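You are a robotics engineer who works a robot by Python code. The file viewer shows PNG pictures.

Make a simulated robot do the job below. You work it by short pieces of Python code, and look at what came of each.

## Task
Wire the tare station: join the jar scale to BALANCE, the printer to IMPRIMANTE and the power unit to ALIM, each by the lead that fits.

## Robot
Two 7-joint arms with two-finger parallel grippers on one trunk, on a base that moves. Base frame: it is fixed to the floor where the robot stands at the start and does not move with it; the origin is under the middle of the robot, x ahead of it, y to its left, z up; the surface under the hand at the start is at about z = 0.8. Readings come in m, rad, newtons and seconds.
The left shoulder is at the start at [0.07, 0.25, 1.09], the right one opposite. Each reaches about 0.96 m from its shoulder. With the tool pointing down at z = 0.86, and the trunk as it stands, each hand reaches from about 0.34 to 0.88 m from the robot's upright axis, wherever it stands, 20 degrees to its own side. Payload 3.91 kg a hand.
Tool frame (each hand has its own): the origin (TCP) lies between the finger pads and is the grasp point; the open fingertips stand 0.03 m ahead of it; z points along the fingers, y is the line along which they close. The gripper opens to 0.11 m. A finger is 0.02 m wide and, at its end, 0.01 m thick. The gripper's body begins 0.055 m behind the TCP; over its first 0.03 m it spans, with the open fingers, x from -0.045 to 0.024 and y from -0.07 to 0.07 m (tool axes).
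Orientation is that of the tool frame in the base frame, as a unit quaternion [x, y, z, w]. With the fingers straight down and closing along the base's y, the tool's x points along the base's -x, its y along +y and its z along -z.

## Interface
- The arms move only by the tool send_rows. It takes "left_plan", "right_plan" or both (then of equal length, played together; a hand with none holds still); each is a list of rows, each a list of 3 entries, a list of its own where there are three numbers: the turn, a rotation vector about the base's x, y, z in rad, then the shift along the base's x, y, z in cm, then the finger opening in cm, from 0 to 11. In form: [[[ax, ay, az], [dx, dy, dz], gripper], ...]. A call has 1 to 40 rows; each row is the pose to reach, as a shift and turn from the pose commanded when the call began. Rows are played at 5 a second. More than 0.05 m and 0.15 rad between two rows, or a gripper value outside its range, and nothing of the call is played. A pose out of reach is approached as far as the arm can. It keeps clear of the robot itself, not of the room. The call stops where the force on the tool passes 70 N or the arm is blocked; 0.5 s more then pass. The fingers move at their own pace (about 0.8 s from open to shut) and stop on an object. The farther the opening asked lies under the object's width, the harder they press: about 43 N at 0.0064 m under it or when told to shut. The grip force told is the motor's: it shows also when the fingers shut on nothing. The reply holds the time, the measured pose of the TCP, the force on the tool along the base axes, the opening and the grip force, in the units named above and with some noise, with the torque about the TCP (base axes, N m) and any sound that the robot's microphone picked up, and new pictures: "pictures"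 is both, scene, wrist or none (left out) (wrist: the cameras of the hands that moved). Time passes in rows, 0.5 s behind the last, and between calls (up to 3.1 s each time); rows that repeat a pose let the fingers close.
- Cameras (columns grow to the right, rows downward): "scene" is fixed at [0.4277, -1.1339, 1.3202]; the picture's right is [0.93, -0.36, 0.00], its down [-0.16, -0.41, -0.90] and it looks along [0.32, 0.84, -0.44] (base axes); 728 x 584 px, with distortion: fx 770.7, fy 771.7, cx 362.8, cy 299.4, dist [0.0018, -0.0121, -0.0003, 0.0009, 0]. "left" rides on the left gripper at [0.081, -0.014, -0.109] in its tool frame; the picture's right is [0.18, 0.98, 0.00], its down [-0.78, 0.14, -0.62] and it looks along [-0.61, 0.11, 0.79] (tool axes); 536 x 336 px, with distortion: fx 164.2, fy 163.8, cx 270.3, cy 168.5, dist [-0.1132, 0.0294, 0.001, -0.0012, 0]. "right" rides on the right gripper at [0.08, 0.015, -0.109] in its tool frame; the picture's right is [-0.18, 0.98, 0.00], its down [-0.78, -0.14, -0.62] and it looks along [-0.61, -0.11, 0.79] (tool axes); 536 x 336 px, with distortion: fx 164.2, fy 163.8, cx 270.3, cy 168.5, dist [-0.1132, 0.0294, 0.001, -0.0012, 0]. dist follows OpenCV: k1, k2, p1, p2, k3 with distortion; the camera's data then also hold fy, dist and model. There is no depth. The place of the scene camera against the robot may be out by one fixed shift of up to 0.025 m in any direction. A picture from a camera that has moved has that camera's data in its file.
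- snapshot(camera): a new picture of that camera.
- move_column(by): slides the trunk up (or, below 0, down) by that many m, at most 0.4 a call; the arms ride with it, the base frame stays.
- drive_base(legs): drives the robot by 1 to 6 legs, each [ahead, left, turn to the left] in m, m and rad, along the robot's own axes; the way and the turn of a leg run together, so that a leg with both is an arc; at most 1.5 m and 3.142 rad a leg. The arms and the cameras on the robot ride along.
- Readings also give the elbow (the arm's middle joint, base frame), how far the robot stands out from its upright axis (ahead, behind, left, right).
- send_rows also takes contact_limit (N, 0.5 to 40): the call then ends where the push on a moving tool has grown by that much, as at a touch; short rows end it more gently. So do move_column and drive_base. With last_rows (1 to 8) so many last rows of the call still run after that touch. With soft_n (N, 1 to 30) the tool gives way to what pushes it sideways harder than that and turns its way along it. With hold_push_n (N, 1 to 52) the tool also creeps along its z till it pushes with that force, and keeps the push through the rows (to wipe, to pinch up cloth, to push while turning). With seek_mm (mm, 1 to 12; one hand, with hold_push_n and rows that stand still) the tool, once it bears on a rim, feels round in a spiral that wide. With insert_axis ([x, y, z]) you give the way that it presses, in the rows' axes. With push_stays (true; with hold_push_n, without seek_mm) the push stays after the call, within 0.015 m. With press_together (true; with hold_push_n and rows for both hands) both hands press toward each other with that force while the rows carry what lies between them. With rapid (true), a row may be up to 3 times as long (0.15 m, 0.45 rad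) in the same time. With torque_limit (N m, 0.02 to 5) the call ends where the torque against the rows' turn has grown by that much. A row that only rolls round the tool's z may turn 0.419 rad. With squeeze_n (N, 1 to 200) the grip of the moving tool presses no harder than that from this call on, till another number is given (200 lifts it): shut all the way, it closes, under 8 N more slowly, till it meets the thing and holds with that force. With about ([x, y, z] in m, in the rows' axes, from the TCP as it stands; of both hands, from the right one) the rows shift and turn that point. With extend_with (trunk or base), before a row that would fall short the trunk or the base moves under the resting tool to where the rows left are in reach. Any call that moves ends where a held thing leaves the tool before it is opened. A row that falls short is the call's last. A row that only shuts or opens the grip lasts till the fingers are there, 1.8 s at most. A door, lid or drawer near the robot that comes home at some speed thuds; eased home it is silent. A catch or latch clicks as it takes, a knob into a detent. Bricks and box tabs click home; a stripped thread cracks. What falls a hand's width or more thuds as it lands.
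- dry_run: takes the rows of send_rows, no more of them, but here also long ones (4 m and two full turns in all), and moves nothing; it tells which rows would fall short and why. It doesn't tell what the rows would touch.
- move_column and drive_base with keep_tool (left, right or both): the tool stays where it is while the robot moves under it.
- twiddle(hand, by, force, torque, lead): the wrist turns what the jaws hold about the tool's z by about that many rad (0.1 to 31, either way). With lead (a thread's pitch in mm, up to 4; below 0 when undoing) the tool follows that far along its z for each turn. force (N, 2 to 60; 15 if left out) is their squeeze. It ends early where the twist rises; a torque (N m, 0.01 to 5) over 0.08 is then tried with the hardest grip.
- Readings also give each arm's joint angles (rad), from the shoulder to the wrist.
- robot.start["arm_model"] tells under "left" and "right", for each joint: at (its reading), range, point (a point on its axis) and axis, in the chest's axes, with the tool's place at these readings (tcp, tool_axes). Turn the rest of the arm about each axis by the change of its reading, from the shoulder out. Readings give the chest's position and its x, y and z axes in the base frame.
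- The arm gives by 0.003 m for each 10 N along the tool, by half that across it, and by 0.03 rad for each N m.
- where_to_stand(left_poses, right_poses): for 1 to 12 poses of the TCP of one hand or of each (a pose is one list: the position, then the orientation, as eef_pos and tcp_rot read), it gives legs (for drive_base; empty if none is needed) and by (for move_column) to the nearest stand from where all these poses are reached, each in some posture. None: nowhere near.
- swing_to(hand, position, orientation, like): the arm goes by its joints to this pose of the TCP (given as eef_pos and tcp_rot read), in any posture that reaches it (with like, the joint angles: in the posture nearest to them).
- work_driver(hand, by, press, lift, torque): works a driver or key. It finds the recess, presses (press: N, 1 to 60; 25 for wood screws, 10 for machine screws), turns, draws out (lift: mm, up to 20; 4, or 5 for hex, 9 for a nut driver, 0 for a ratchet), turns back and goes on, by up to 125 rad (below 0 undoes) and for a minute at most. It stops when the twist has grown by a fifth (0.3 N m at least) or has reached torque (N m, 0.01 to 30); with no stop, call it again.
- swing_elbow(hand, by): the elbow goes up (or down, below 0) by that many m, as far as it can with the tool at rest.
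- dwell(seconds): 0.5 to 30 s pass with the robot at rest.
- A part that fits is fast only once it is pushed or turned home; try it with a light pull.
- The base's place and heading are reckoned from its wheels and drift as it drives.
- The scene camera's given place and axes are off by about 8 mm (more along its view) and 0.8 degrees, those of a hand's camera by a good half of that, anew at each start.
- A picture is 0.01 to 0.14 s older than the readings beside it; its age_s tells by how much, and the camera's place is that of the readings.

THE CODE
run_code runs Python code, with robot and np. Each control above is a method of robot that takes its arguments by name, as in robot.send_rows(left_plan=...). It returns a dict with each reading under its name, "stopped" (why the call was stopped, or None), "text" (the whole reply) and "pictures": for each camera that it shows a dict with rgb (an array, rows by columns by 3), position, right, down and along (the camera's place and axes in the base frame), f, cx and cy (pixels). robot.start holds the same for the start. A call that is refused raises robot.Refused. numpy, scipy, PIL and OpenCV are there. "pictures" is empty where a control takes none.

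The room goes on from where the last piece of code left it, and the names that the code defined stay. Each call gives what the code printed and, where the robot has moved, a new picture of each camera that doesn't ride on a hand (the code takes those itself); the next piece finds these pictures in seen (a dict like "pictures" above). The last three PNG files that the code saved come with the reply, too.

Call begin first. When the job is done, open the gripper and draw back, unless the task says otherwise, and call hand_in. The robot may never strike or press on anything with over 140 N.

Request:
begin()

```text
The code runs in /workdir/runs/start0.
time_s: 0.0
left_eef_pos: [0.5747, 0.3179, 1.1475]
left_tcp_rot: [0.0, 1.0, 0.0, -0.001]
left_wrist_force: [-0.2, 0.2, 0.1]
left_wrist_torque: [-0.03, 0.02, 0.05]
left_width: 0.11
left_gripper_force: 0.1
left_joint angles: [1.885, 0.874, -1.354, 1.609, -1.333, 2.012, -2.332]
left_elbow: [0.3264, 0.546, 1.1781]
right_eef_pos: [0.4896, -0.1122, 1.1589]
right_tcp_rot: [0.0, 1.0, 0.0, -0.002]
right_wrist_force: [-0.3, 0.0, 0.0]
right_wrist_torque: [0.02, 0.02, -0.02]
right_width: 0.11
right_gripper_force: 0.0
right_joint angles: [1.826, 0.531, -1.175, 1.808, -1.204, 2.011, -1.735]
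right_elbow: [0.4117, -0.4352, 1.1858]
trunk travel left (down, up): [-0.525, 0.415]
robot x, y, heading: [0.0019, 0.0006, 0.001]
stands out: [0.633, 0.29, 0.624, 0.514]
chest position: [0.0025, 0.0008, 1.0897]
chest axes: [[1.0, 0.0, -0.004], [0.0, 1.0, -0.0007], [0.004, 0.0007, 1.0]]
at 0 s; pictures: scene
```

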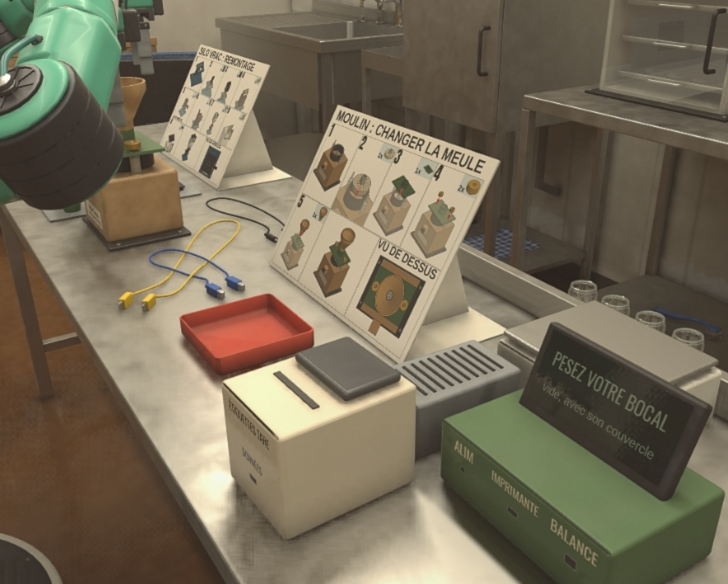

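```python
from PIL import Image
import json
print(robot.start.keys())
print(robot.start['arm_model'])
print(robot.start['text'])
for c in ['left','right','scene']:
    r=robot.snapshot(camera=c)
    p=r['pictures'][c]
    print({k:v for k,v in p.items() if k!='rgb'})
    im=Image.fromarray(p['rgb']); im=im.resize((im.width*2,im.height*2),Image.LANCZOS); im.save(c+'.png')
```

```text
dict_keys(['stopped', 'text', 'time_s', 'left_eef_pos', 'left_tcp_rot', 'left_wrist_force', 'left_wrist_torque', 'left_width', 'left_gripper_force', 'left_joint angles', 'left_elbow', 'right_eef_pos', 'right_tcp_rot', 'right_wrist_force', 'right_wrist_torque', 'right_width', 'right_gripper_force', 'right_joint angles', 'right_elbow', 'trunk travel left (down, up)', 'robot x, y, heading', 'stands out', 'chest position', 'chest axes', 'pictures', 'arm_model'])
{'left': {'at': [1.88548, 0.87493, -1.35438, 1.60832, -1.33308, 2.01149, -2.33124], 'range': [[-1.15192, 2.96706], [-0.40143, 2.56563], [-2.56563, 2.56563], [0.03491, 2.51327], [-2.86234, 2.86234], [-2.00713, 2.00713], [-3.00197, 3.00197]], 'point': [[0.0657, 0.1737, 0.0007], [0.0657, 0.2493, 0.0008], [0.1387, 0.3414, 0.0249], [0.3221, 0.5437, 0.0901], [0.4083, 0.481, 0.1454], [0.5645, 0.3163, 0.2537], [0.5649, 0.3163, 0.1987]], 'axis': [[0.0, -1.0, -0.0007], [-0.3133, -0.0006, 0.9496], [-0.6087, -0.7674, -0.2014], [0.4626, -0.1371, -0.8759], [-0.6212, 0.6548, -0.4306], [0.7237, 0.6901, 0.0054], [-0.0069, -0.0005, 1.0]], 'slides': [False, False, False, False, False, False, False], 'tcp': [0.5659, 0.3164, 0.0637], 'tool_axes': [[-1.0, -0.0012, -0.0069], [-0.0012, 1.0, 0.0005], [0.0069, 0.0005, -1.0]]}, 'right': {'at': [1.82649, 0.53006, -1.17496, 1.80903, -1.2034, 2.00992, -1.73486], 'range': [[-1.15192, 2.96706], [-0.40143, 2.56563], [-2.56563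, 2.56563], [0.03491, 2.51327], [-2.86234, 2.86234], [-2.00713, 2.00713], [-3.00197, 3.00197]], 'point': [[0.0657, -0.1751, 0.0005], [0.0657, -0.2507, 0.0004], [0.1657, -0.3114, 0.027], [0.4062, -0.4371, 0.0987], [0.4413, -0.3375, 0.1559], [0.4778, -0.1129, 0.2633], [0.4782, -0.1129, 0.2083]], 'axis': [[0.0, -1.0, -0.0007], [0.2567, 0.0006, -0.9665], [0.8338, -0.5058, 0.2211], [-0.4253, -0.3332, 0.8415], [0.1452, 0.8926, 0.4268], [-0.9865, 0.1638, -0.0069], [0.0071, 0.0007, -1.0]], 'slides': [False, False, False, False, False, False, False], 'tcp': [0.4792, -0.1128, 0.0733], 'tool_axes': [[-1.0, 0.0005, -0.0071], [0.0005, 1.0, 0.0007], [0.0071, 0.0007, -1.0]]}}
time_s: 0.0
left_eef_pos: [0.5747, 0.3179, 1.1475]
left_tcp_rot: [0.0, 1.0, 0.0, -0.001]
left_wrist_force: [-0.2, 0.2, 0.1]
left_wrist_torque: [-0.03, 0.02, 0.05]
left_width: 0.11
left_gripper_force: 0.1
left_joint angles: [1.885, 0.874, -1.354, 1.609, -1.333, 2.012, -2.332]
left_elbow: [0.3264, 0.546, 1.1781]
right_eef_pos: [0.4896, -0.1122, 1.1589]
right_tcp_rot: [0.0, 1.0, 0.0, -0.002]
right_wrist_force: [-0.3, 0.0, 0.0]
right_wrist_torque: [0.02, 0.02, -0.02]
right_width: 0.11
right_gripper_force: 0.0
right_joint angles: [1.826, 0.531, -1.175, 1.808, -1.204, 2.011, -1.735]
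right_elbow: [0.4117, -0.4352, 1.1858]
trunk travel left (down, up): [-0.525, 0.415]
robot x, y, heading: [0.0019, 0.0006, 0.001]
stands out: [0.633, 0.29, 0.624, 0.514]
chest position: [0.0025, 0.0008, 1.0897]
chest axes: [[1.0, 0.0, -0.004], [0.0, 1.0, -0.0007], [0.004, 0.0007, 1.0]]
{'position': array([0.4943, 0.3041, 1.2589]), 'right': array([-1.807e-01,  9.836e-01,  3.000e-04]), 'down': array([0.7762, 0.1424, 0.6143]), 'along': array([ 0.6041,  0.1112, -0.7891]), 'f': 164.2, 'cx': 270.3, 'cy': 168.5, 'fy': 163.8, 'dist': array([-0.1132,  0.0294,  0.001 , -0.0012,  0.    ]), 'model': 'radial', 'age_s': 0.081}
{'position': array([ 0.4081, -0.0955,  1.2684]), 'right': array([ 0.1791,  0.9838, -0.0015]), 'down': array([ 0.7762, -0.1403,  0.6148]), 'along': array([ 0.6046, -0.1113, -0.7887]), 'f': 164.2, 'cx': 270.3, 'cy': 168.5, 'fy': 163.8, 'dist': array([-0.1132,  0.0294,  0.001 , -0.0012,  0.    ]), 'model': 'radial', 'age_s': 0.069}
{'position': array([ 0.4277, -1.1339,  1.3202]), 'right': array([ 0.9336, -0.3584,  0.    ]), 'down': array([-0.1561, -0.4067, -0.9001]), 'along': array([ 0.3226,  0.8403, -0.4357]), 'f': 770.7, 'cx': 362.8, 'cy': 299.4, 'fy': 771.7, 'dist': array([ 0.0018, -0.0121, -0.0003,  0.0009,  0.    ]), 'model': 'radial', 'age_s': 0.099}
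at 0 s; pictures: left.png, right.png, scene.png
```

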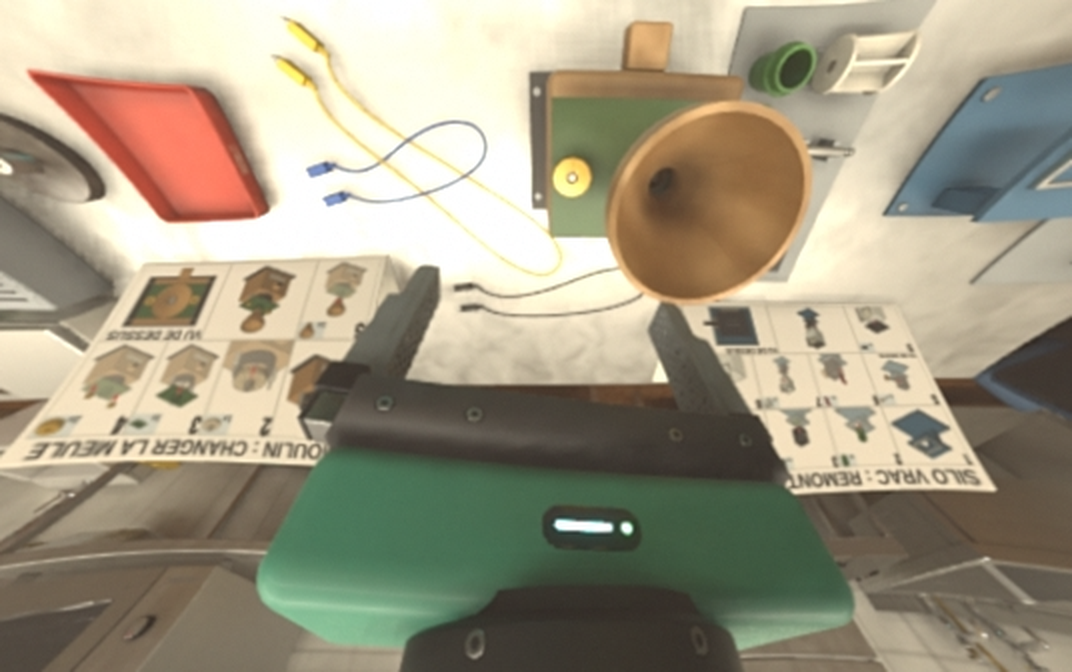

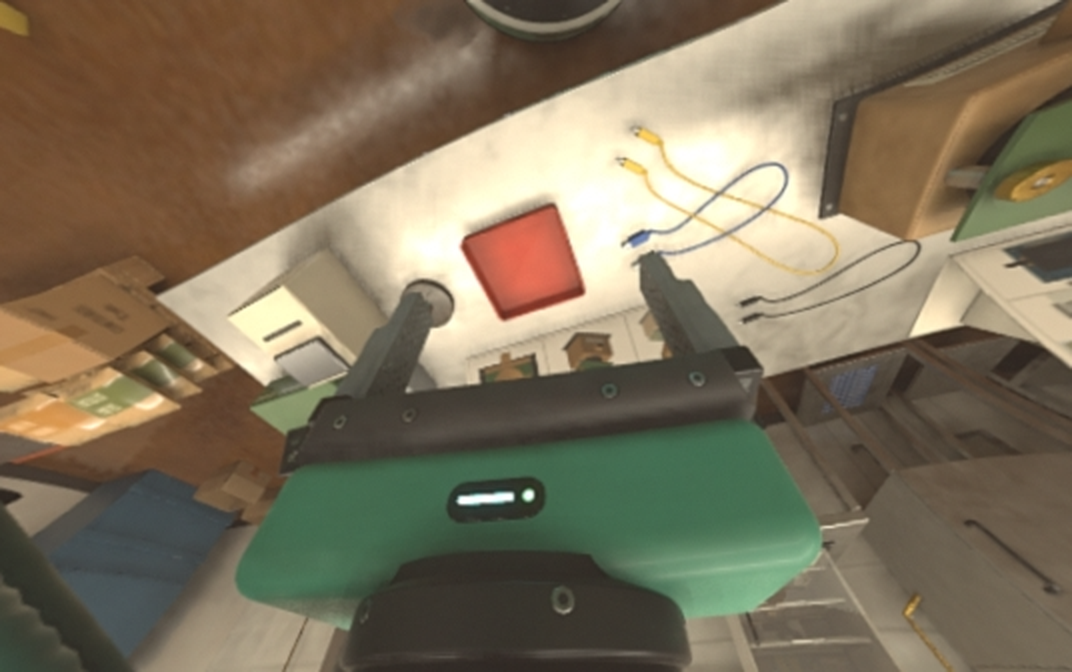

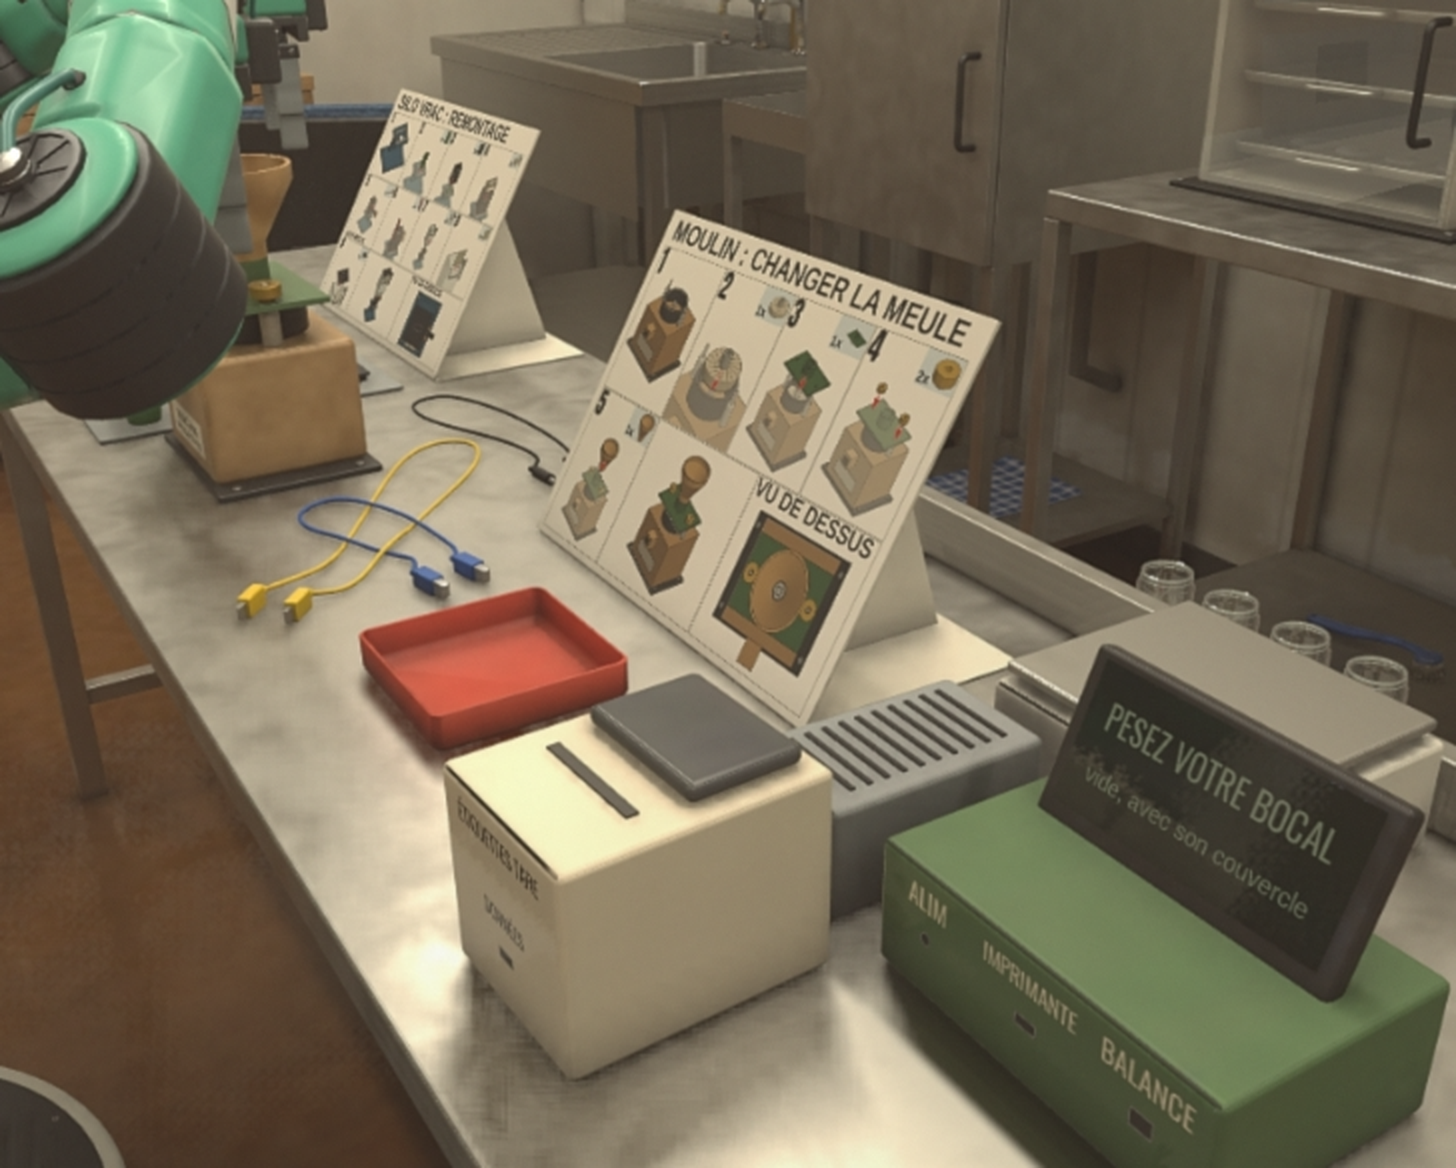

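```python
import cv2, time, pickle
from scipy.spatial.transform import Rotation as R
np.set_printoptions(precision=4,suppress=True,linewidth=150)
def KD(p): return np.array([[p['f'],0,p['cx']],[0,p.get('fy',p['f']),p['cy']],[0,0,1.]]), np.array(p.get('dist',np.zeros(5)),float)
def RC(p): return np.array([p['right'],p['down'],p['along']],float)
def ray(p,u,v):
    K,D=KD(p)
    n=cv2.undistortPointsIter(np.array([[[u,v]]],float),K,D,None,None,(cv2.TERM_CRITERIA_COUNT|cv2.TERM_CRITERIA_EPS,100,1e-9))[0,0]
    d=RC(p).T@np.array([n[0],n[1],1.]); return np.array(p['position'],float),d/np.linalg.norm(d)
def onz(p,u,v,z):
    o,d=ray(p,u,v); return o+d*(z-o[2])/d[2]
def onplane(p,u,v,P0,n):
    o,d=ray(p,u,v); return o+d*((np.array(P0)-o)@n)/(d@n)
def proj(p,X):
    X=np.atleast_2d(np.array(X,float)); K,D=KD(p)
    Xc=(X-p['position'])@RC(p).T
    uv,_=cv2.projectPoints(Xc.reshape(-1,1,3),np.zeros(3),np.zeros(3),K,D); return uv.reshape(-1,2)
def tri(obs):
    A=np.zeros((3,3));b=np.zeros(3)
    for p,u,v in obs:
        o,d=ray(p,u,v); M=np.eye(3)-np.outer(d,d); A+=M;b+=M@o
    X=np.linalg.solve(A,b)
    return X,[np.round(proj(p,X)[0]-[u,v],1) for p,u,v in obs]
PICS={}
def snap(c,name=None):
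    p=robot.snapshot(camera=c)['pictures'][c]
    if name: PICS[name]=p
    return p
def show(p,fn,s=2,box=None,grid=0,pts=None):
    a=p['rgb'] if isinstance(p,dict) else p
    if box is None: box=(0,0,a.shape[1],a.shape[0])
    x0,y0,x1,y1=[int(b) for b in box]; x0=max(x0,0);y0=max(y0,0);x1=min(x1,a.shape[1]);y1=min(y1,a.shape[0])
    im=cv2.resize(np.ascontiguousarray(a[y0:y1,x0:x1]),None,fx=s,fy=s,interpolation=cv2.INTER_CUBIC)
    if grid:
        for x in range((x0//grid+1)*grid,x1,grid):
            X=int((x-x0+.5)*s); cv2.line(im,(X,0),(X,8),(255,0,255),1); cv2.putText(im,str(x),(X-12,20),0,0.4,(255,0,255),1)
            for y in range((y0//grid+1)*grid,y1,grid):
                cv2.circle(im,(X,int((y-y0+.5)*s)),1,(255,0,255),-1)
        for y in range((y0//grid+1)*grid,y1,grid):
            Y=int((y-y0+.5)*s); cv2.line(im,(0,Y),(8,Y),(255,0,255),1); cv2.putText(im,str(y),(10,Y+4),0,0.4,(255,0,255),1)
    if pts is not None:
        for u,v in pts:
            cv2.drawMarker(im,(int((u-x0+.5)*s),int((v-y0+.5)*s)),(0,255,255),cv2.MARKER_CROSS,9,1)
    Image.fromarray(im).save(fn); return im
S=snap('scene','s0');L=snap('left','l0');Rr=snap('right','r0')
for n,a,b,c in [('yel1',(126,300),(303/2,37/2),(646/2,137/2)),('yel2',(149,301),(291/2,72/2),(634/2,167/2)),('blue1',(215,290),(321/2,170/2),(638/2,239/2))]:
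    print(n,tri([(S,*a),(L,*b),(Rr,*c)]))
for n,uv in dict(pr_fl=(233,478),pr_fr=(288,540),pr_br=(414,480),st_fl=(442,481),st_br=(712,556),tray=(220,373),sign1=(271,265),sign2=(400,363),edge1=(225,583),edge2=(60,300)).items():
    print(n,onz(S,*uv,0.8))
```

```text
yel1 (array([0.4747, 0.03  , 0.7869]), [array([ 2.2, -1. ]), array([ 0.4, -2. ]), array([-0.7,  0.1])])
yel2 (array([0.5091, 0.0108, 0.7895]), [array([ 2.7, -2. ]), array([ 1., -2.]), array([-1.2,  0. ])])
blue1 (array([0.6171, 0.0199, 0.7845]), [array([ 3.6, -0.8]), array([-0.5, -2.4]), array([0.5, 0. ])])
pr_fl [ 0.532  -0.4825  0.8   ]
pr_fr [ 0.5607 -0.5906  0.8   ]
pr_br [ 0.7078 -0.5534  0.8   ]
st_fl [ 0.7344 -0.5653  0.8   ]
st_br [ 0.9184 -0.7498  0.8   ]
tray [ 0.562  -0.2683  0.8   ]
sign1 [0.7148 0.0511 0.8   ]
sign2 [ 0.7897 -0.3284  0.8   ]
edge1 [ 0.4942 -0.6217  0.8   ]
edge2 [0.3744 0.0353 0.8   ]
at 0 s; pictures: none, as the robot has not moved
```

```python
ST={'last':robot.start}
GR={'left':11.,'right':11.}
def upd(r):
    ST['last']=r; return r
def pose(h):
    r=ST['last']; return np.array(r[h+'_eef_pos'],float),R.from_quat(r[h+'_tcp_rot'])
def rep(r,h=None):
    for hh in ([h] if h else ['left','right']):
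        if hh+'_eef_pos' in r:
            print(hh,'pos',np.array(r[hh+'_eef_pos']),'q',np.array(r[hh+'_tcp_rot']),'F',r[hh+'_wrist_force'],'T',r[hh+'_wrist_torque'],'w',r[hh+'_width'],'gf',r[hh+'_gripper_force'])
    if r['stopped']: print('STOPPED',r['stopped'])
    for l in r['text'].split('\n'):
        if 'sound' in l.lower() or 'heard' in l.lower() or 'short' in l.lower(): print('  >>',l)
def mkrows(h,pos=None,rot=None,grip=None,step=0.03,astep=0.1,hold=0,n=None):
    p0,r0=pose(h)
    d=np.zeros(3) if pos is None else np.array(pos,float)-p0
    rv=np.zeros(3) if rot is None else (rot*r0.inv()).as_rotvec()
    if n is None: n=int(max(1,np.ceil(np.linalg.norm(d)/step),np.ceil(np.linalg.norm(rv)/astep)))
    g=GR[h] if grip is None else grip
    rows=[[list(map(float,rv*k/n)),list(map(float,d*100*k/n)),float(g)] for k in range(1,n+1)]
    rows+= [rows[-1]]*hold
    return rows
def goto(h,pos=None,rot=None,grip=None,step=0.03,astep=0.1,hold=0,quiet=False,**kw):
    rows=mkrows(h,pos,rot,grip,step,astep,hold)
    if len(rows)>40: raise Exception('too many rows %d'%len(rows))
    if grip is not None: GR[h]=grip
    r=upd(robot.send_rows(**{h+'_plan':rows},**kw))
    if not quiet or r['stopped']: rep(r,h)
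    return r
def dry(h,pos=None,rot=None,**kw):
    rows=mkrows(h,pos,rot,n=10)
    r=robot.dry_run(**{h+'_plan':rows}); print(r['text']); return r
DOWN=R.from_quat([0,1,0,0])
def ori(yaw=0,tilt=0,flip=False):
    # fingers down, tilted by 'tilt' deg toward heading yaw(deg). flip: camera on far/upper side
    r=R.from_euler('z',yaw,degrees=True)*R.from_euler('y',-tilt,degrees=True)*DOWN
    if flip: r=r*R.from_euler('z',180,degrees=True)
    return r
print(ori(0,30).as_matrix())
dry('right',[0.55,-0.55,1.16],ori(10,0))
```

```text
[[-0.866  0.     0.5  ]
 [ 0.     1.     0.   ]
 [-0.5    0.    -0.866]]
right hand would fall short: row 10 (row 10: joint 6, 7 at its end (1 is at the shoulder); short by 0.02 m and 0.017 rad; another posture of the arm reaches the last pose; with extend_with the robot looks for a place from which the rows are in reach)
at 0 s; pictures: scene
```

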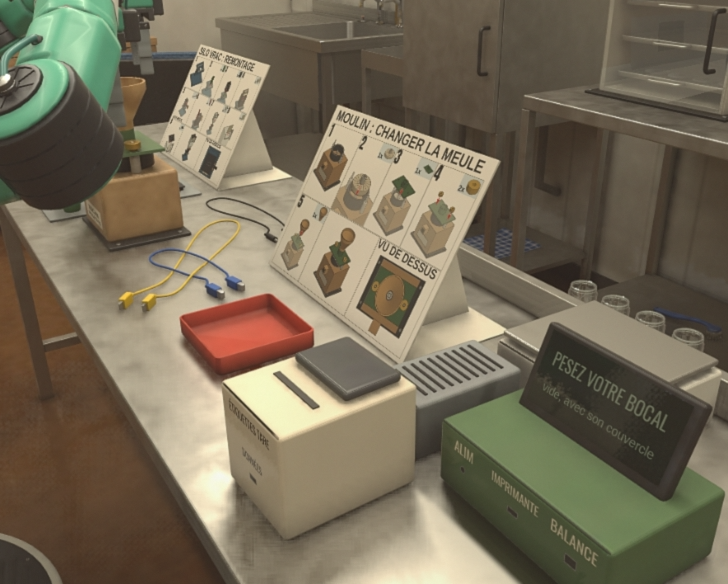

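```python
AM=robot.start['arm_model']
def fk_chest(h,q,joints=False):
    m=AM[h]; Rm=np.eye(3); t=np.zeros(3); P=[];A=[]
    for i in range(7):
        ax=np.array(m['axis'][i]);ax=ax/np.linalg.norm(ax);pt=np.array(m['point'][i])
        P.append(Rm@pt+t);A.append(Rm@ax)
        Ri=R.from_rotvec(ax*(q[i]-m['at'][i])).as_matrix()
        t=Rm@(pt-Ri@pt)+t; Rm=Rm@Ri
    p=Rm@np.array(m['tcp'])+t; Rt=Rm@np.array(m['tool_axes']).T
    return (p,Rt,np.array(P),np.array(A)) if joints else (p,Rt)
def chest(r=None):
    r=r or ST['last']; return np.array(r['chest position']),np.array(r['chest axes']).T
def fk(h,q,ch=None):
    c,C=ch or chest(); p,Rt,P,A=fk_chest(h,q,True); return C@p+c,C@Rt,P@C.T+c,A@C.T
print(fk('right',ST['last']['right_joint angles']))
for uv in [(30,150),(80,140),(110,180),(5,222),(270,18),(15,10)]:
    print(uv,onz(Rr,*uv,0.0),onz(Rr,*uv,0.4))
r=upd(robot.move_column(by=0.15)); rep(r)
dry('right',[0.55,-0.55,1.2],ori(10,0))
```

```text
(array([ 0.4825, -0.1126,  1.1611]), array([[-1.    ,  0.0024,  0.0026],
       [ 0.0024,  1.    , -0.0005],
       [-0.0026, -0.0005, -1.    ]]), array([[ 0.0682, -0.1743,  1.0901],
       [ 0.0682, -0.2499,  1.09  ],
       [ 0.1683, -0.3107,  1.1162],
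       [ 0.409 , -0.4366,  1.1869],
       [ 0.4445, -0.337 ,  1.2439],
       [ 0.482 , -0.1125,  1.3511],
       [ 0.4821, -0.1126,  1.2961]]), array([[-0.    , -1.    ,  0.    ],
       [ 0.2524, -0.0001, -0.9676],
       [ 0.8344, -0.5065,  0.2176],
       [-0.4218, -0.3324,  0.8436],
       [ 0.1489,  0.8924,  0.426 ],
       [-0.9862,  0.1658, -0.0027],
       [ 0.0026, -0.0005, -1.    ]]))
(30, 150) [ 0.7277 -2.5538  0.    ] [ 0.6269 -1.7785  0.4   ]
(80, 140) [ 0.7167 -1.9899  0.    ] [ 0.6194 -1.3925  0.4   ]
(110, 180) [ 1.2163 -2.1068  0.    ] [ 0.9614 -1.4725  0.4   ]
(5, 222) [ 1.6564 -4.1976  0.    ] [ 1.2627 -2.904   0.4   ]
(270, 18) [ 0.2485 -0.0691 -0.    ] [ 0.2988 -0.0774  0.4   ]
(15, 10) [-0.0065 -1.4915  0.    ] [ 0.1243 -1.0513  0.4   ]
left pos [0.5746 0.3187 1.2988] q [ 0.     1.    -0.001 -0.001] F [0.6, 0.1, -0.5] T [0.01, 0.02, 0.0] w 0.11 gf 0.0
right pos [ 0.4882 -0.1105  1.3074] q [ 0.     1.    -0.001 -0.002] F [-0.6, 1.1, -0.3] T [0.0, -0.01, -0.04] w 0.11 gf 0.0
right hand would fall short: row 10 (row 10: joint 7 at its end (1 is at the shoulder); short by 0.01 m and 0.0 rad; another posture of the arm reaches the last pose; with extend_with the robot looks for a place from which the rows are in reach)
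at 2 s; pictures: scene
```

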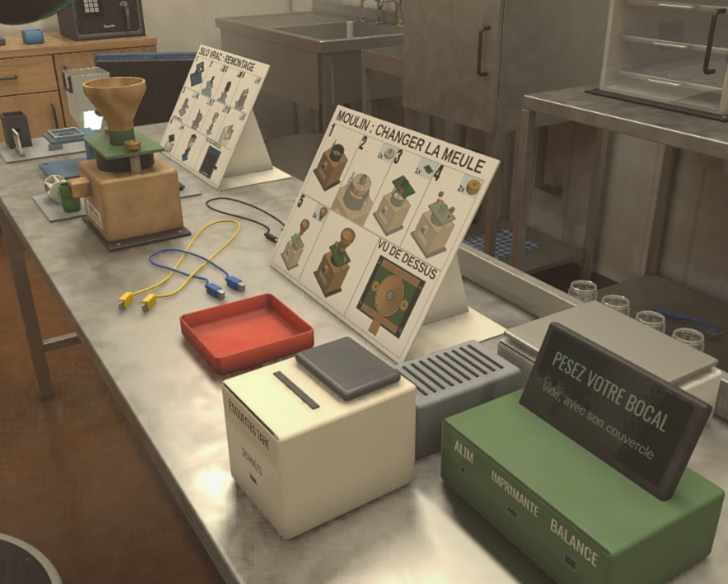

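```python
r=upd(robot.drive_base(legs=[[-0.03,0,0.18],[0,-0.45,0]])); print(r['text'])
show(snap('right','r1'),'a.png',2,grid=50);show(snap('left','l1'),'b.png',2,grid=50)
```

```text
time_s: 6.3
left_eef_pos: [0.5589, -0.0351, 1.299]
left_tcp_rot: [-0.091, 0.996, -0.001, -0.001]
left_wrist_force: [-0.1, -0.4, -1.1]
left_wrist_torque: [0.01, 0.01, 0.03]
left_width: 0.11
left_gripper_force: 0.0
left_joint angles: [1.89, 0.874, -1.354, 1.606, -1.33, 2.014, -2.33]
left_elbow: [0.2735, 0.1432, 1.3263]
right_eef_pos: [0.5508, -0.4729, 1.3084]
right_tcp_rot: [-0.091, 0.996, 0.0, -0.002]
right_wrist_force: [-0.3, -0.1, -0.1]
right_wrist_torque: [0.01, -0.02, -0.01]
right_width: 0.11
right_gripper_force: 0.0
right_joint angles: [1.831, 0.529, -1.176, 1.806, -1.199, 2.011, -1.735]
right_elbow: [0.5331, -0.8066, 1.3382]
trunk travel left (down, up): [-0.673, 0.267]
robot x, y, heading: [0.0503, -0.4484, 0.185]
stands out: [0.633, 0.29, 0.623, 0.514]
chest position: [0.0553, -0.451, 1.2376]
chest axes: [[0.9836, 0.1804, -0.004], [-0.1804, 0.9836, -0.0001], [0.0039, 0.0008, 1.0]]
at 6 s; pictures: scene, a.png, b.png
```

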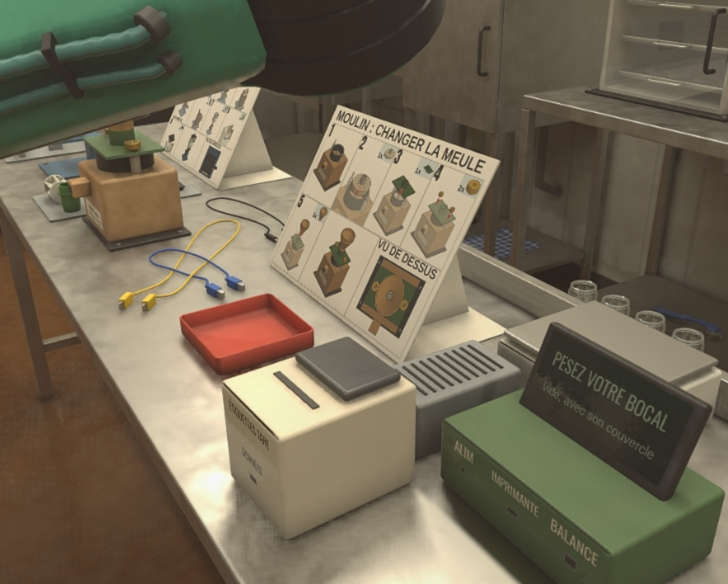

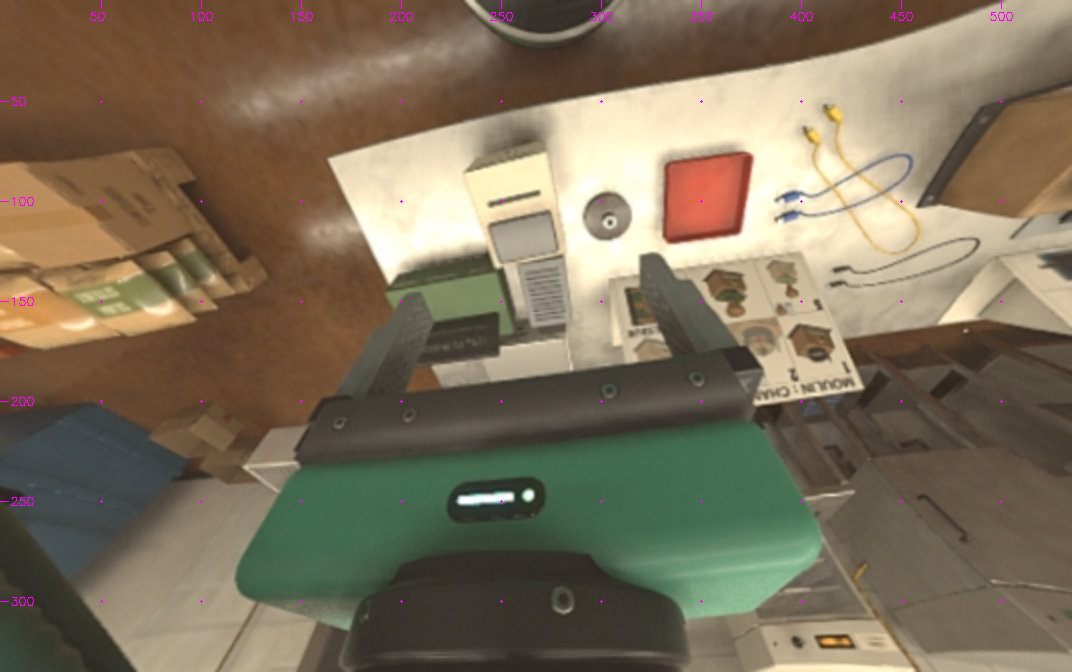

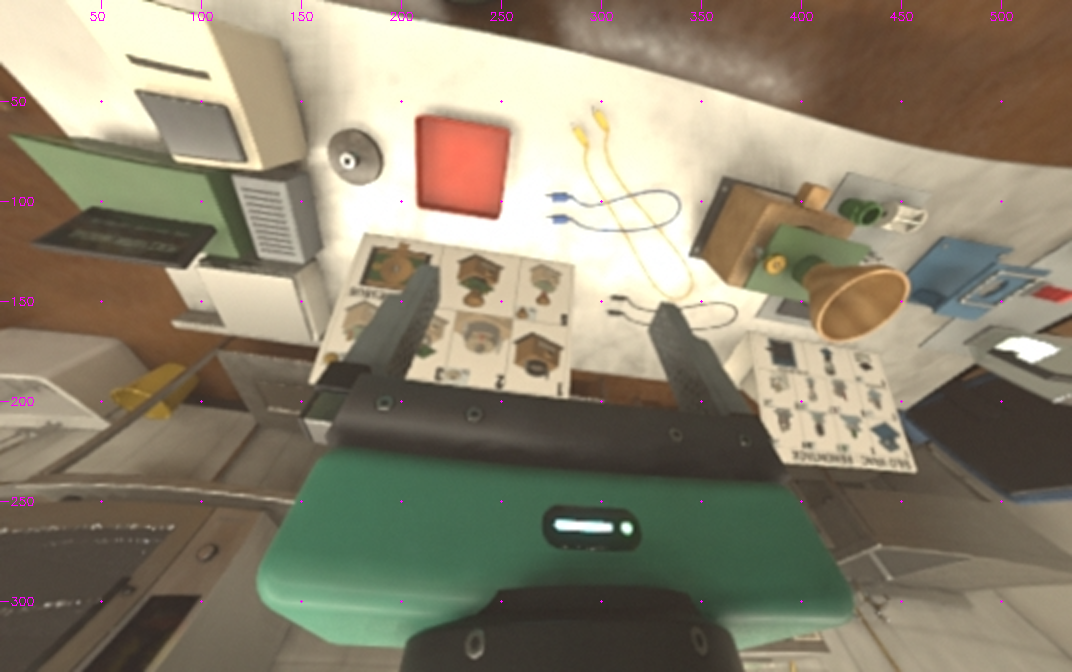

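```python
YAW=10.4
RT=R.from_euler('z',YAW,degrees=True)
def W(x,y=None,z=None):
    v=np.array(x,float) if y is None else np.array([x,y,z],float)
    return RT.apply(v)
def T(v): return RT.inv().apply(np.array(v,float))
def view(p,target,fn=None,f=800,size=(900,700),up=(0,0,1),pts=None):
    # re-render picture p as an upright pinhole view aimed at target
    o=np.array(p['position']); a=np.array(target,float)-o; a/=np.linalg.norm(a)
    rt=np.cross(a,np.array(up,float)); rt/=np.linalg.norm(rt); dn=np.cross(a,rt)
    u,v=np.meshgrid(np.arange(size[0]),np.arange(size[1]))
    d=((u-size[0]/2)/f)[...,None]*rt+((v-size[1]/2)/f)[...,None]*dn+a
    dc=d@RC(p).T; z=np.maximum(dc[...,2],1e-3); x=dc[...,0]/z;y=dc[...,1]/z
    K,D=KD(p); r2=x*x+y*y; k=1+D[0]*r2+D[1]*r2*r2
    xd=x*k+2*D[2]*x*y+D[3]*(r2+2*x*x); yd=y*k+D[2]*(r2+2*y*y)+2*D[3]*x*y
    im=cv2.remap(p['rgb'],(K[0,0]*xd+K[0,2]).astype('f4'),(K[1,1]*yd+K[1,2]).astype('f4'),cv2.INTER_CUBIC)
    q=dict(rgb=im.copy(),position=o,right=rt,down=dn,along=a,f=f,fy=f,cx=size[0]/2,cy=size[1]/2,dist=np.zeros(5))
    if fn: show(q,fn,1,grid=50,pts=None if pts is None else proj(q,pts))
    return q
print(T(pose('right')[0]))
goto('right',W(0.55,-0.50,1.12),ori(YAW,0))
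p=snap('right','r2'); show(p,'a.png',2,grid=50)
view(p,W(0.65,-0.62,0.85),'b.png',f=500,up=W(1,0,0))
view(PICS['l1'],W(0.65,-0.6,0.85),'c.png',f=1000)
```

```text
[ 0.4564 -0.5646  1.3084]
right pos [ 0.6326 -0.3912  1.1191] q [-0.091  0.996 -0.001 -0.001] F [-0.5, 0.7, -0.2] T [0.02, 0.0, 0.04] w 0.11 gf 0.1
at 9 s; pictures: scene, a.png, b.png, c.png
```

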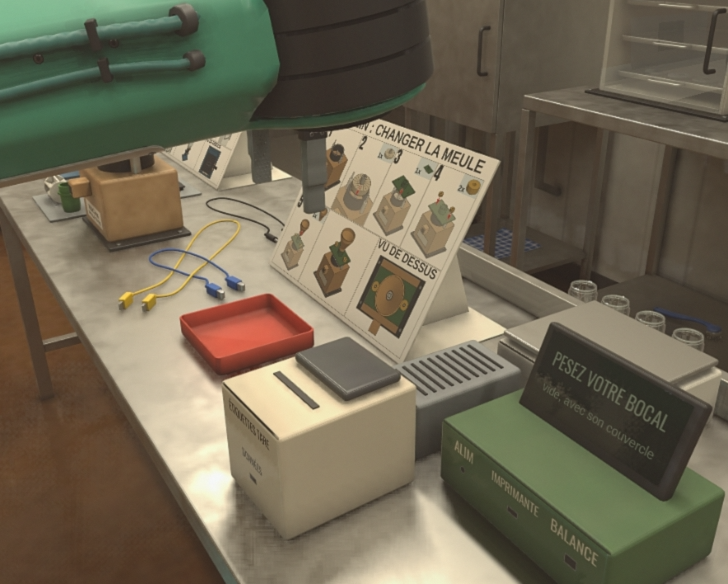

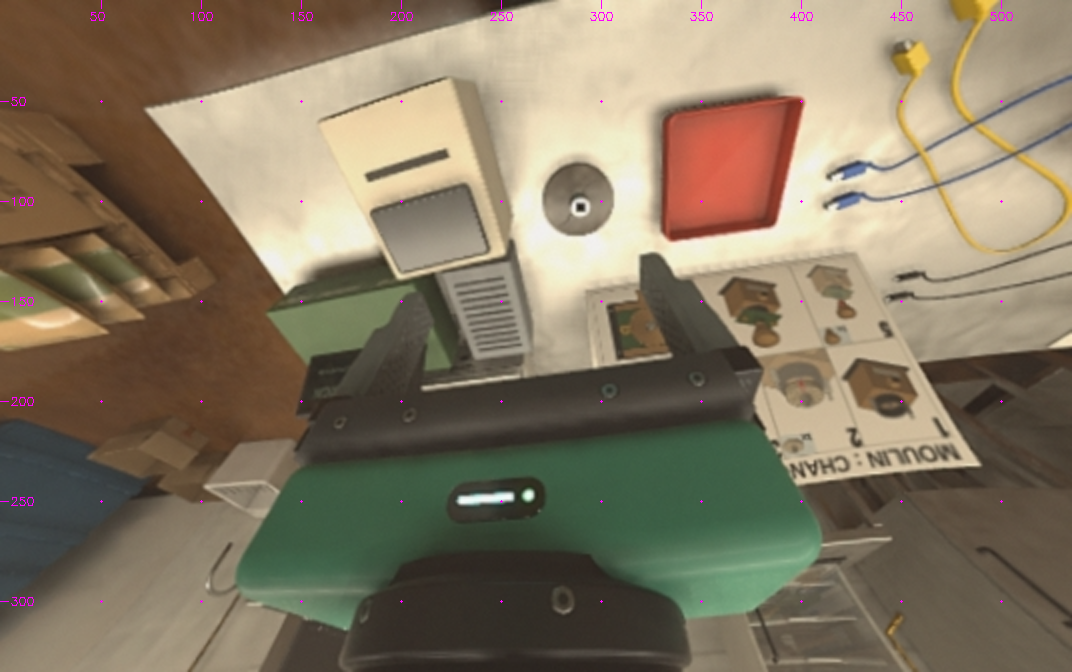

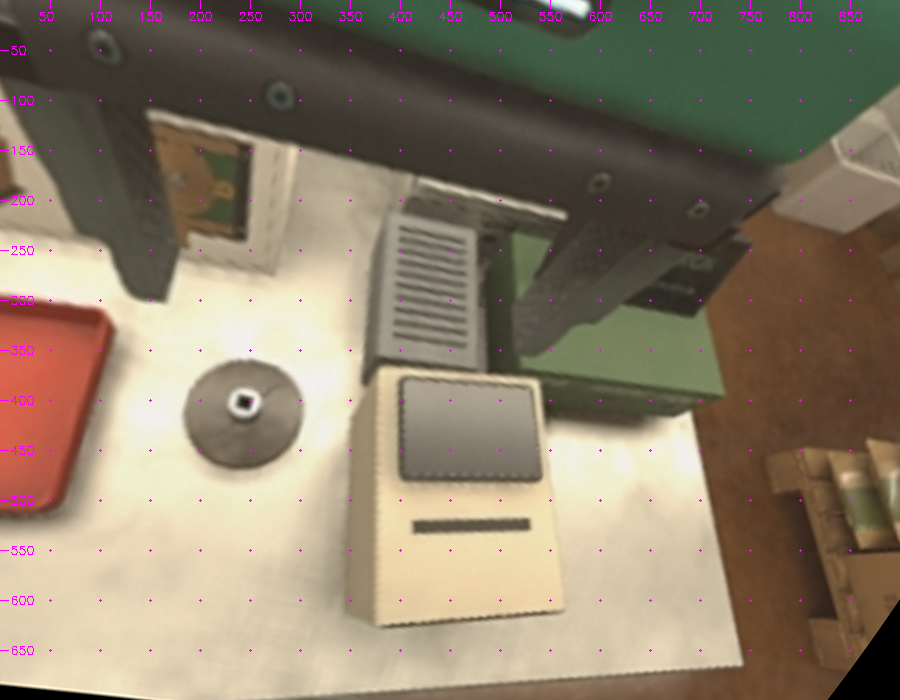

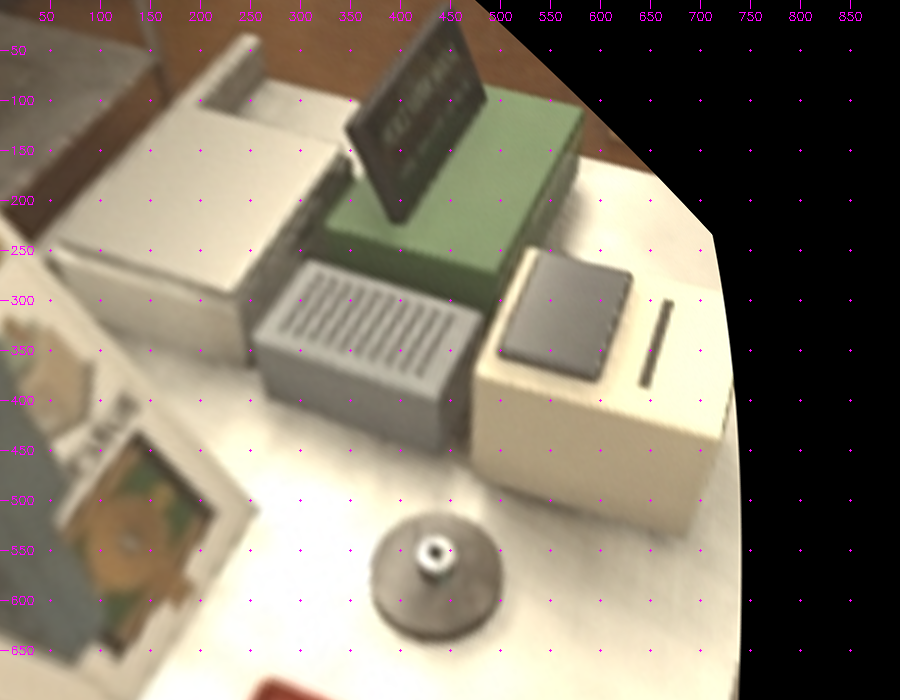

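```python
v2=view(PICS['r2'],W(0.65,-0.62,0.85),f=500,up=W(1,0,0)); vl=view(PICS['l1'],W(0.65,-0.6,0.85),f=1000)
def tT(obs):
    X,e=tri(obs); return T(X),e
print('printer top FL',tT([(S,223,381),(v2,378,625),(vl,722,436)]))
print('printer top BL',tT([(v2,378,367),(vl,474,372)]))
print('printer top BR',tT([(S,416,386),(v2,543,377),(vl,528,247)]))
print('printer top FR',tT([(S,279,441),(v2,565,610)]))
print('psu top BL',tT([(S,475,340),(v2,388,212),(vl,254,335)]))
print('psu top BR',tT([(S,521,369),(v2,479,221),(vl,310,260)]))
print('st top FL',tT([(S,442,419),(vl,495,270)]))
print('st top FR',tT([(S,612,555),(v2,724,394),(vl,584,110)]))
print('scale top FL',tT([(S,505,331),(vl,232,291)]))
print('scale top BL',tT([(S,597,301),(vl,54,240)]))
print('sign top R',tT([(S,500,160),(PICS['r1'],317,200),(PICS['l1'],154,191)]))
goto('right',W(0.62,-0.64,1.10),ori(YAW,0))
p=snap('right','r3'); show(p,'a.png',2,grid=50)
view(p,W(0.7,-0.64,0.85),'b.png',f=500,up=W(1,0,0))
```

```text
printer top FL (array([ 0.444 , -0.5537,  0.9078]), [array([ 2.8, -0.2]), array([-2.3, -2.9]), array([7. , 1.2])])
printer top BL (array([ 0.6089, -0.5484,  0.8976]), [array([ 1.2, -3.7]), array([3.3, 2.8])])
printer top BR (array([ 0.6079, -0.6667,  0.912 ]), [array([ 7.8, -3. ]), array([-9. ,  0.3]), array([11. , -0.5])])
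printer top FR (array([ 0.4459, -0.6771,  0.9107]), [array([ 2.2, -0.5]), array([-0.8,  3.2])])
psu top BL (array([ 0.7783, -0.5504,  0.8595]), [array([ 4.9, -1.7]), array([-5. , -2.2]), array([9.4, 2.8])])
psu top BR (array([ 0.7787, -0.6362,  0.8647]), [array([ 6.9, -4.2]), array([-8.2,  4.7]), array([ 6.4, -2. ])])
st top FL (array([ 0.6369, -0.6712,  0.8661]), [array([ 5.8, -3.8]), array([6.4, 6.8])])
st top FR (array([ 0.6356, -0.8997,  0.87  ]), [array([ 7.4, -4.4]), array([-6.9, -0.7]), array([ 8.2, -0. ])])
scale top FL (array([ 0.8083, -0.5678,  0.8738]), [array([ 3.6, -3.2]), array([5. , 6.4])])
scale top BL (array([ 0.9692, -0.5649,  0.8721]), [array([ 2.2, -2.3]), array([3.3, 4.6])])
sign top R (array([ 0.8721, -0.4562,  1.0428]), [array([-0.3,  5. ]), array([2.7, 7.3]), array([-0. , -6.9])])
right pos [ 0.7228 -0.5189  1.1022] q [-0.091  0.996  0.    -0.002] F [-0.4, 0.2, -0.6] T [0.03, 0.01, 0.02] w 0.11 gf 0.0
at 11 s; pictures: scene, a.png, b.png
```

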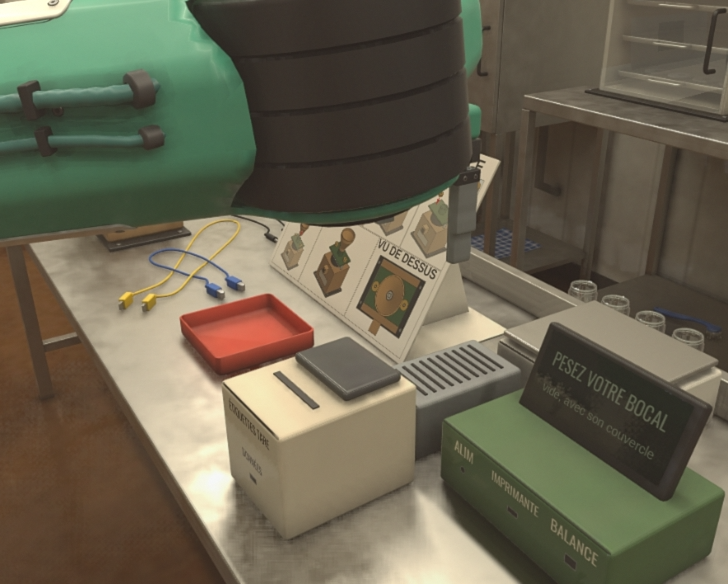

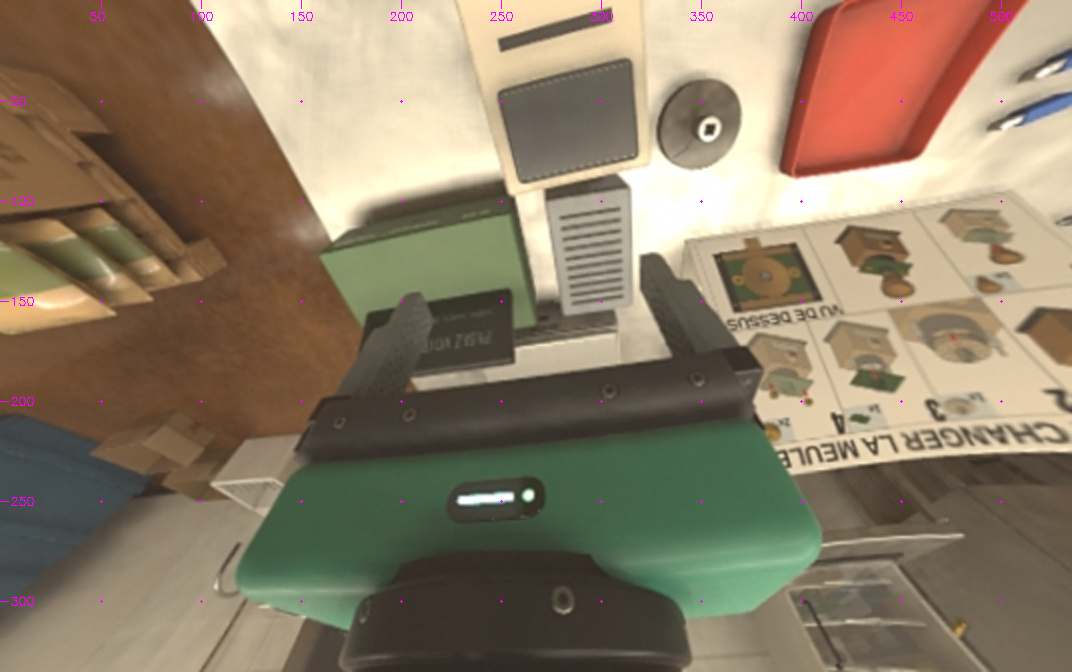

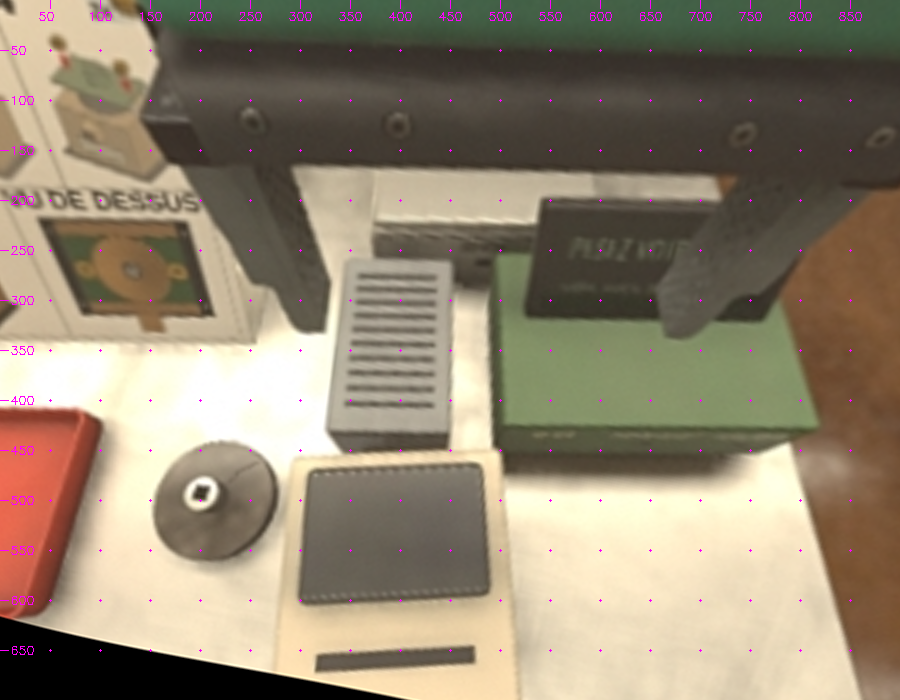

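```python
goto('right',W(0.42,-0.80,1.15),ori(YAW-20,0))
dry('left',W(0.55,-0.40,1.12),ori(YAW-60,30))
dry('left',W(0.58,-0.48,0.93),ori(YAW-65,40))
print(ST['last']['text'])
```

```text
right pos [ 0.5585 -0.7124  1.1499] q [0.083 0.997 0.002 0.003] F [0.5, 0.0, 0.3] T [0.01, 0.03, 0.0] w 0.11 gf 0.1
every row is in reach
every row is in reach
time_s: 13.0
left_eef_pos: [0.5583, -0.0365, 1.2982]
left_tcp_rot: [-0.091, 0.996, 0.0, -0.001]
left_wrist_force: [0.4, 0.1, 0.2]
left_wrist_torque: [0.0, 0.01, -0.02]
left_width: 0.11
left_gripper_force: 0.0
left_joint angles: [1.887, 0.874, -1.356, 1.606, -1.332, 2.011, -2.332]
left_elbow: [0.2706, 0.1452, 1.3277]
right_eef_pos: [0.5585, -0.7124, 1.1499]
right_tcp_rot: [0.083, 0.997, 0.002, 0.003]
right_wrist_force: [0.5, 0.0, 0.3]
right_wrist_torque: [0.01, 0.03, 0.0]
right_width: 0.11
right_gripper_force: 0.1
right_joint angles: [1.854, 1.258, -1.59, 2.15, -1.368, 1.723, -1.887]
right_elbow: [0.3656, -1.0293, 1.2793]
right joints allow a turn about the tool's z of: [4.887, -1.047]
trunk travel left (down, up): [-0.673, 0.267]
robot x, y, heading: [0.0503, -0.4483, 0.185]
stands out: [0.632, 0.29, 0.622, 0.699]
chest position: [0.0533, -0.4507, 1.2398]
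chest axes: [[0.9835, 0.1808, -0.0028], [-0.1808, 0.9835, 0.0006], [0.0028, -0.0001, 1.0]]
at 13 s; pictures: scene
```

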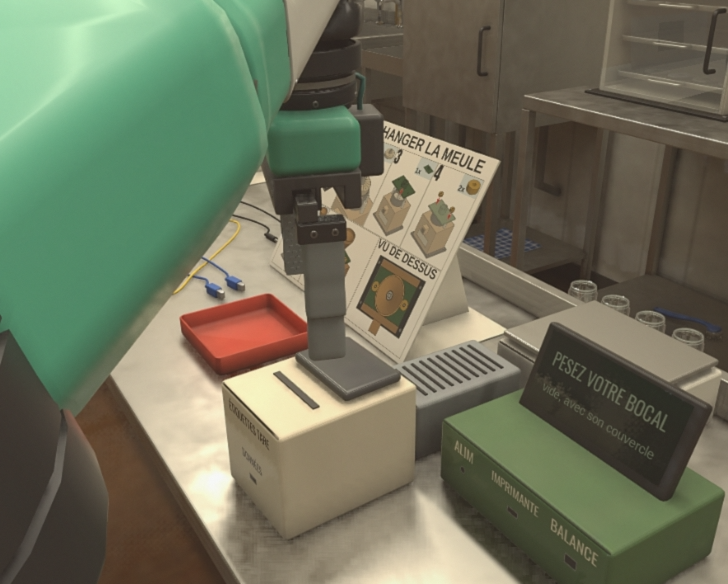

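```python
goto('right',W(0.45,-0.72,1.25),ori(YAW,0))
goto('left',W(0.53,-0.40,1.10),ori(YAW-60,30))
p=snap('left','l2'); view(p,W(0.7,-0.6,0.83),'a.png',f=700)
goto('left',W(0.56,-0.47,0.94),ori(YAW-65,40),contact_limit=15)
p=snap('left','l3'); show(p,'b.png',2,grid=50);view(p,W(0.65,-0.59,0.83),'c.png',f=900)
```

```text
right pos [ 0.571  -0.6255  1.2519] q [-0.09   0.996 -0.002  0.   ] F [0.0, 0.1, 0.3] T [0.02, -0.02, -0.01] w 0.11 gf 0.1
left pos [ 0.5905 -0.2994  1.1013] q [ 0.405  0.877 -0.108  0.234] F [0.7, -0.5, 0.4] T [-0.01, 0.0, -0.02] w 0.11 gf 0.1
left pos [ 0.6357 -0.3583  0.94  ] q [ 0.432  0.834 -0.156  0.306] F [0.0, 0.0, -0.6] T [0.02, -0.02, 0.0] w 0.11 gf 0.0
at 26 s; pictures: scene, a.png, b.png, c.png
```

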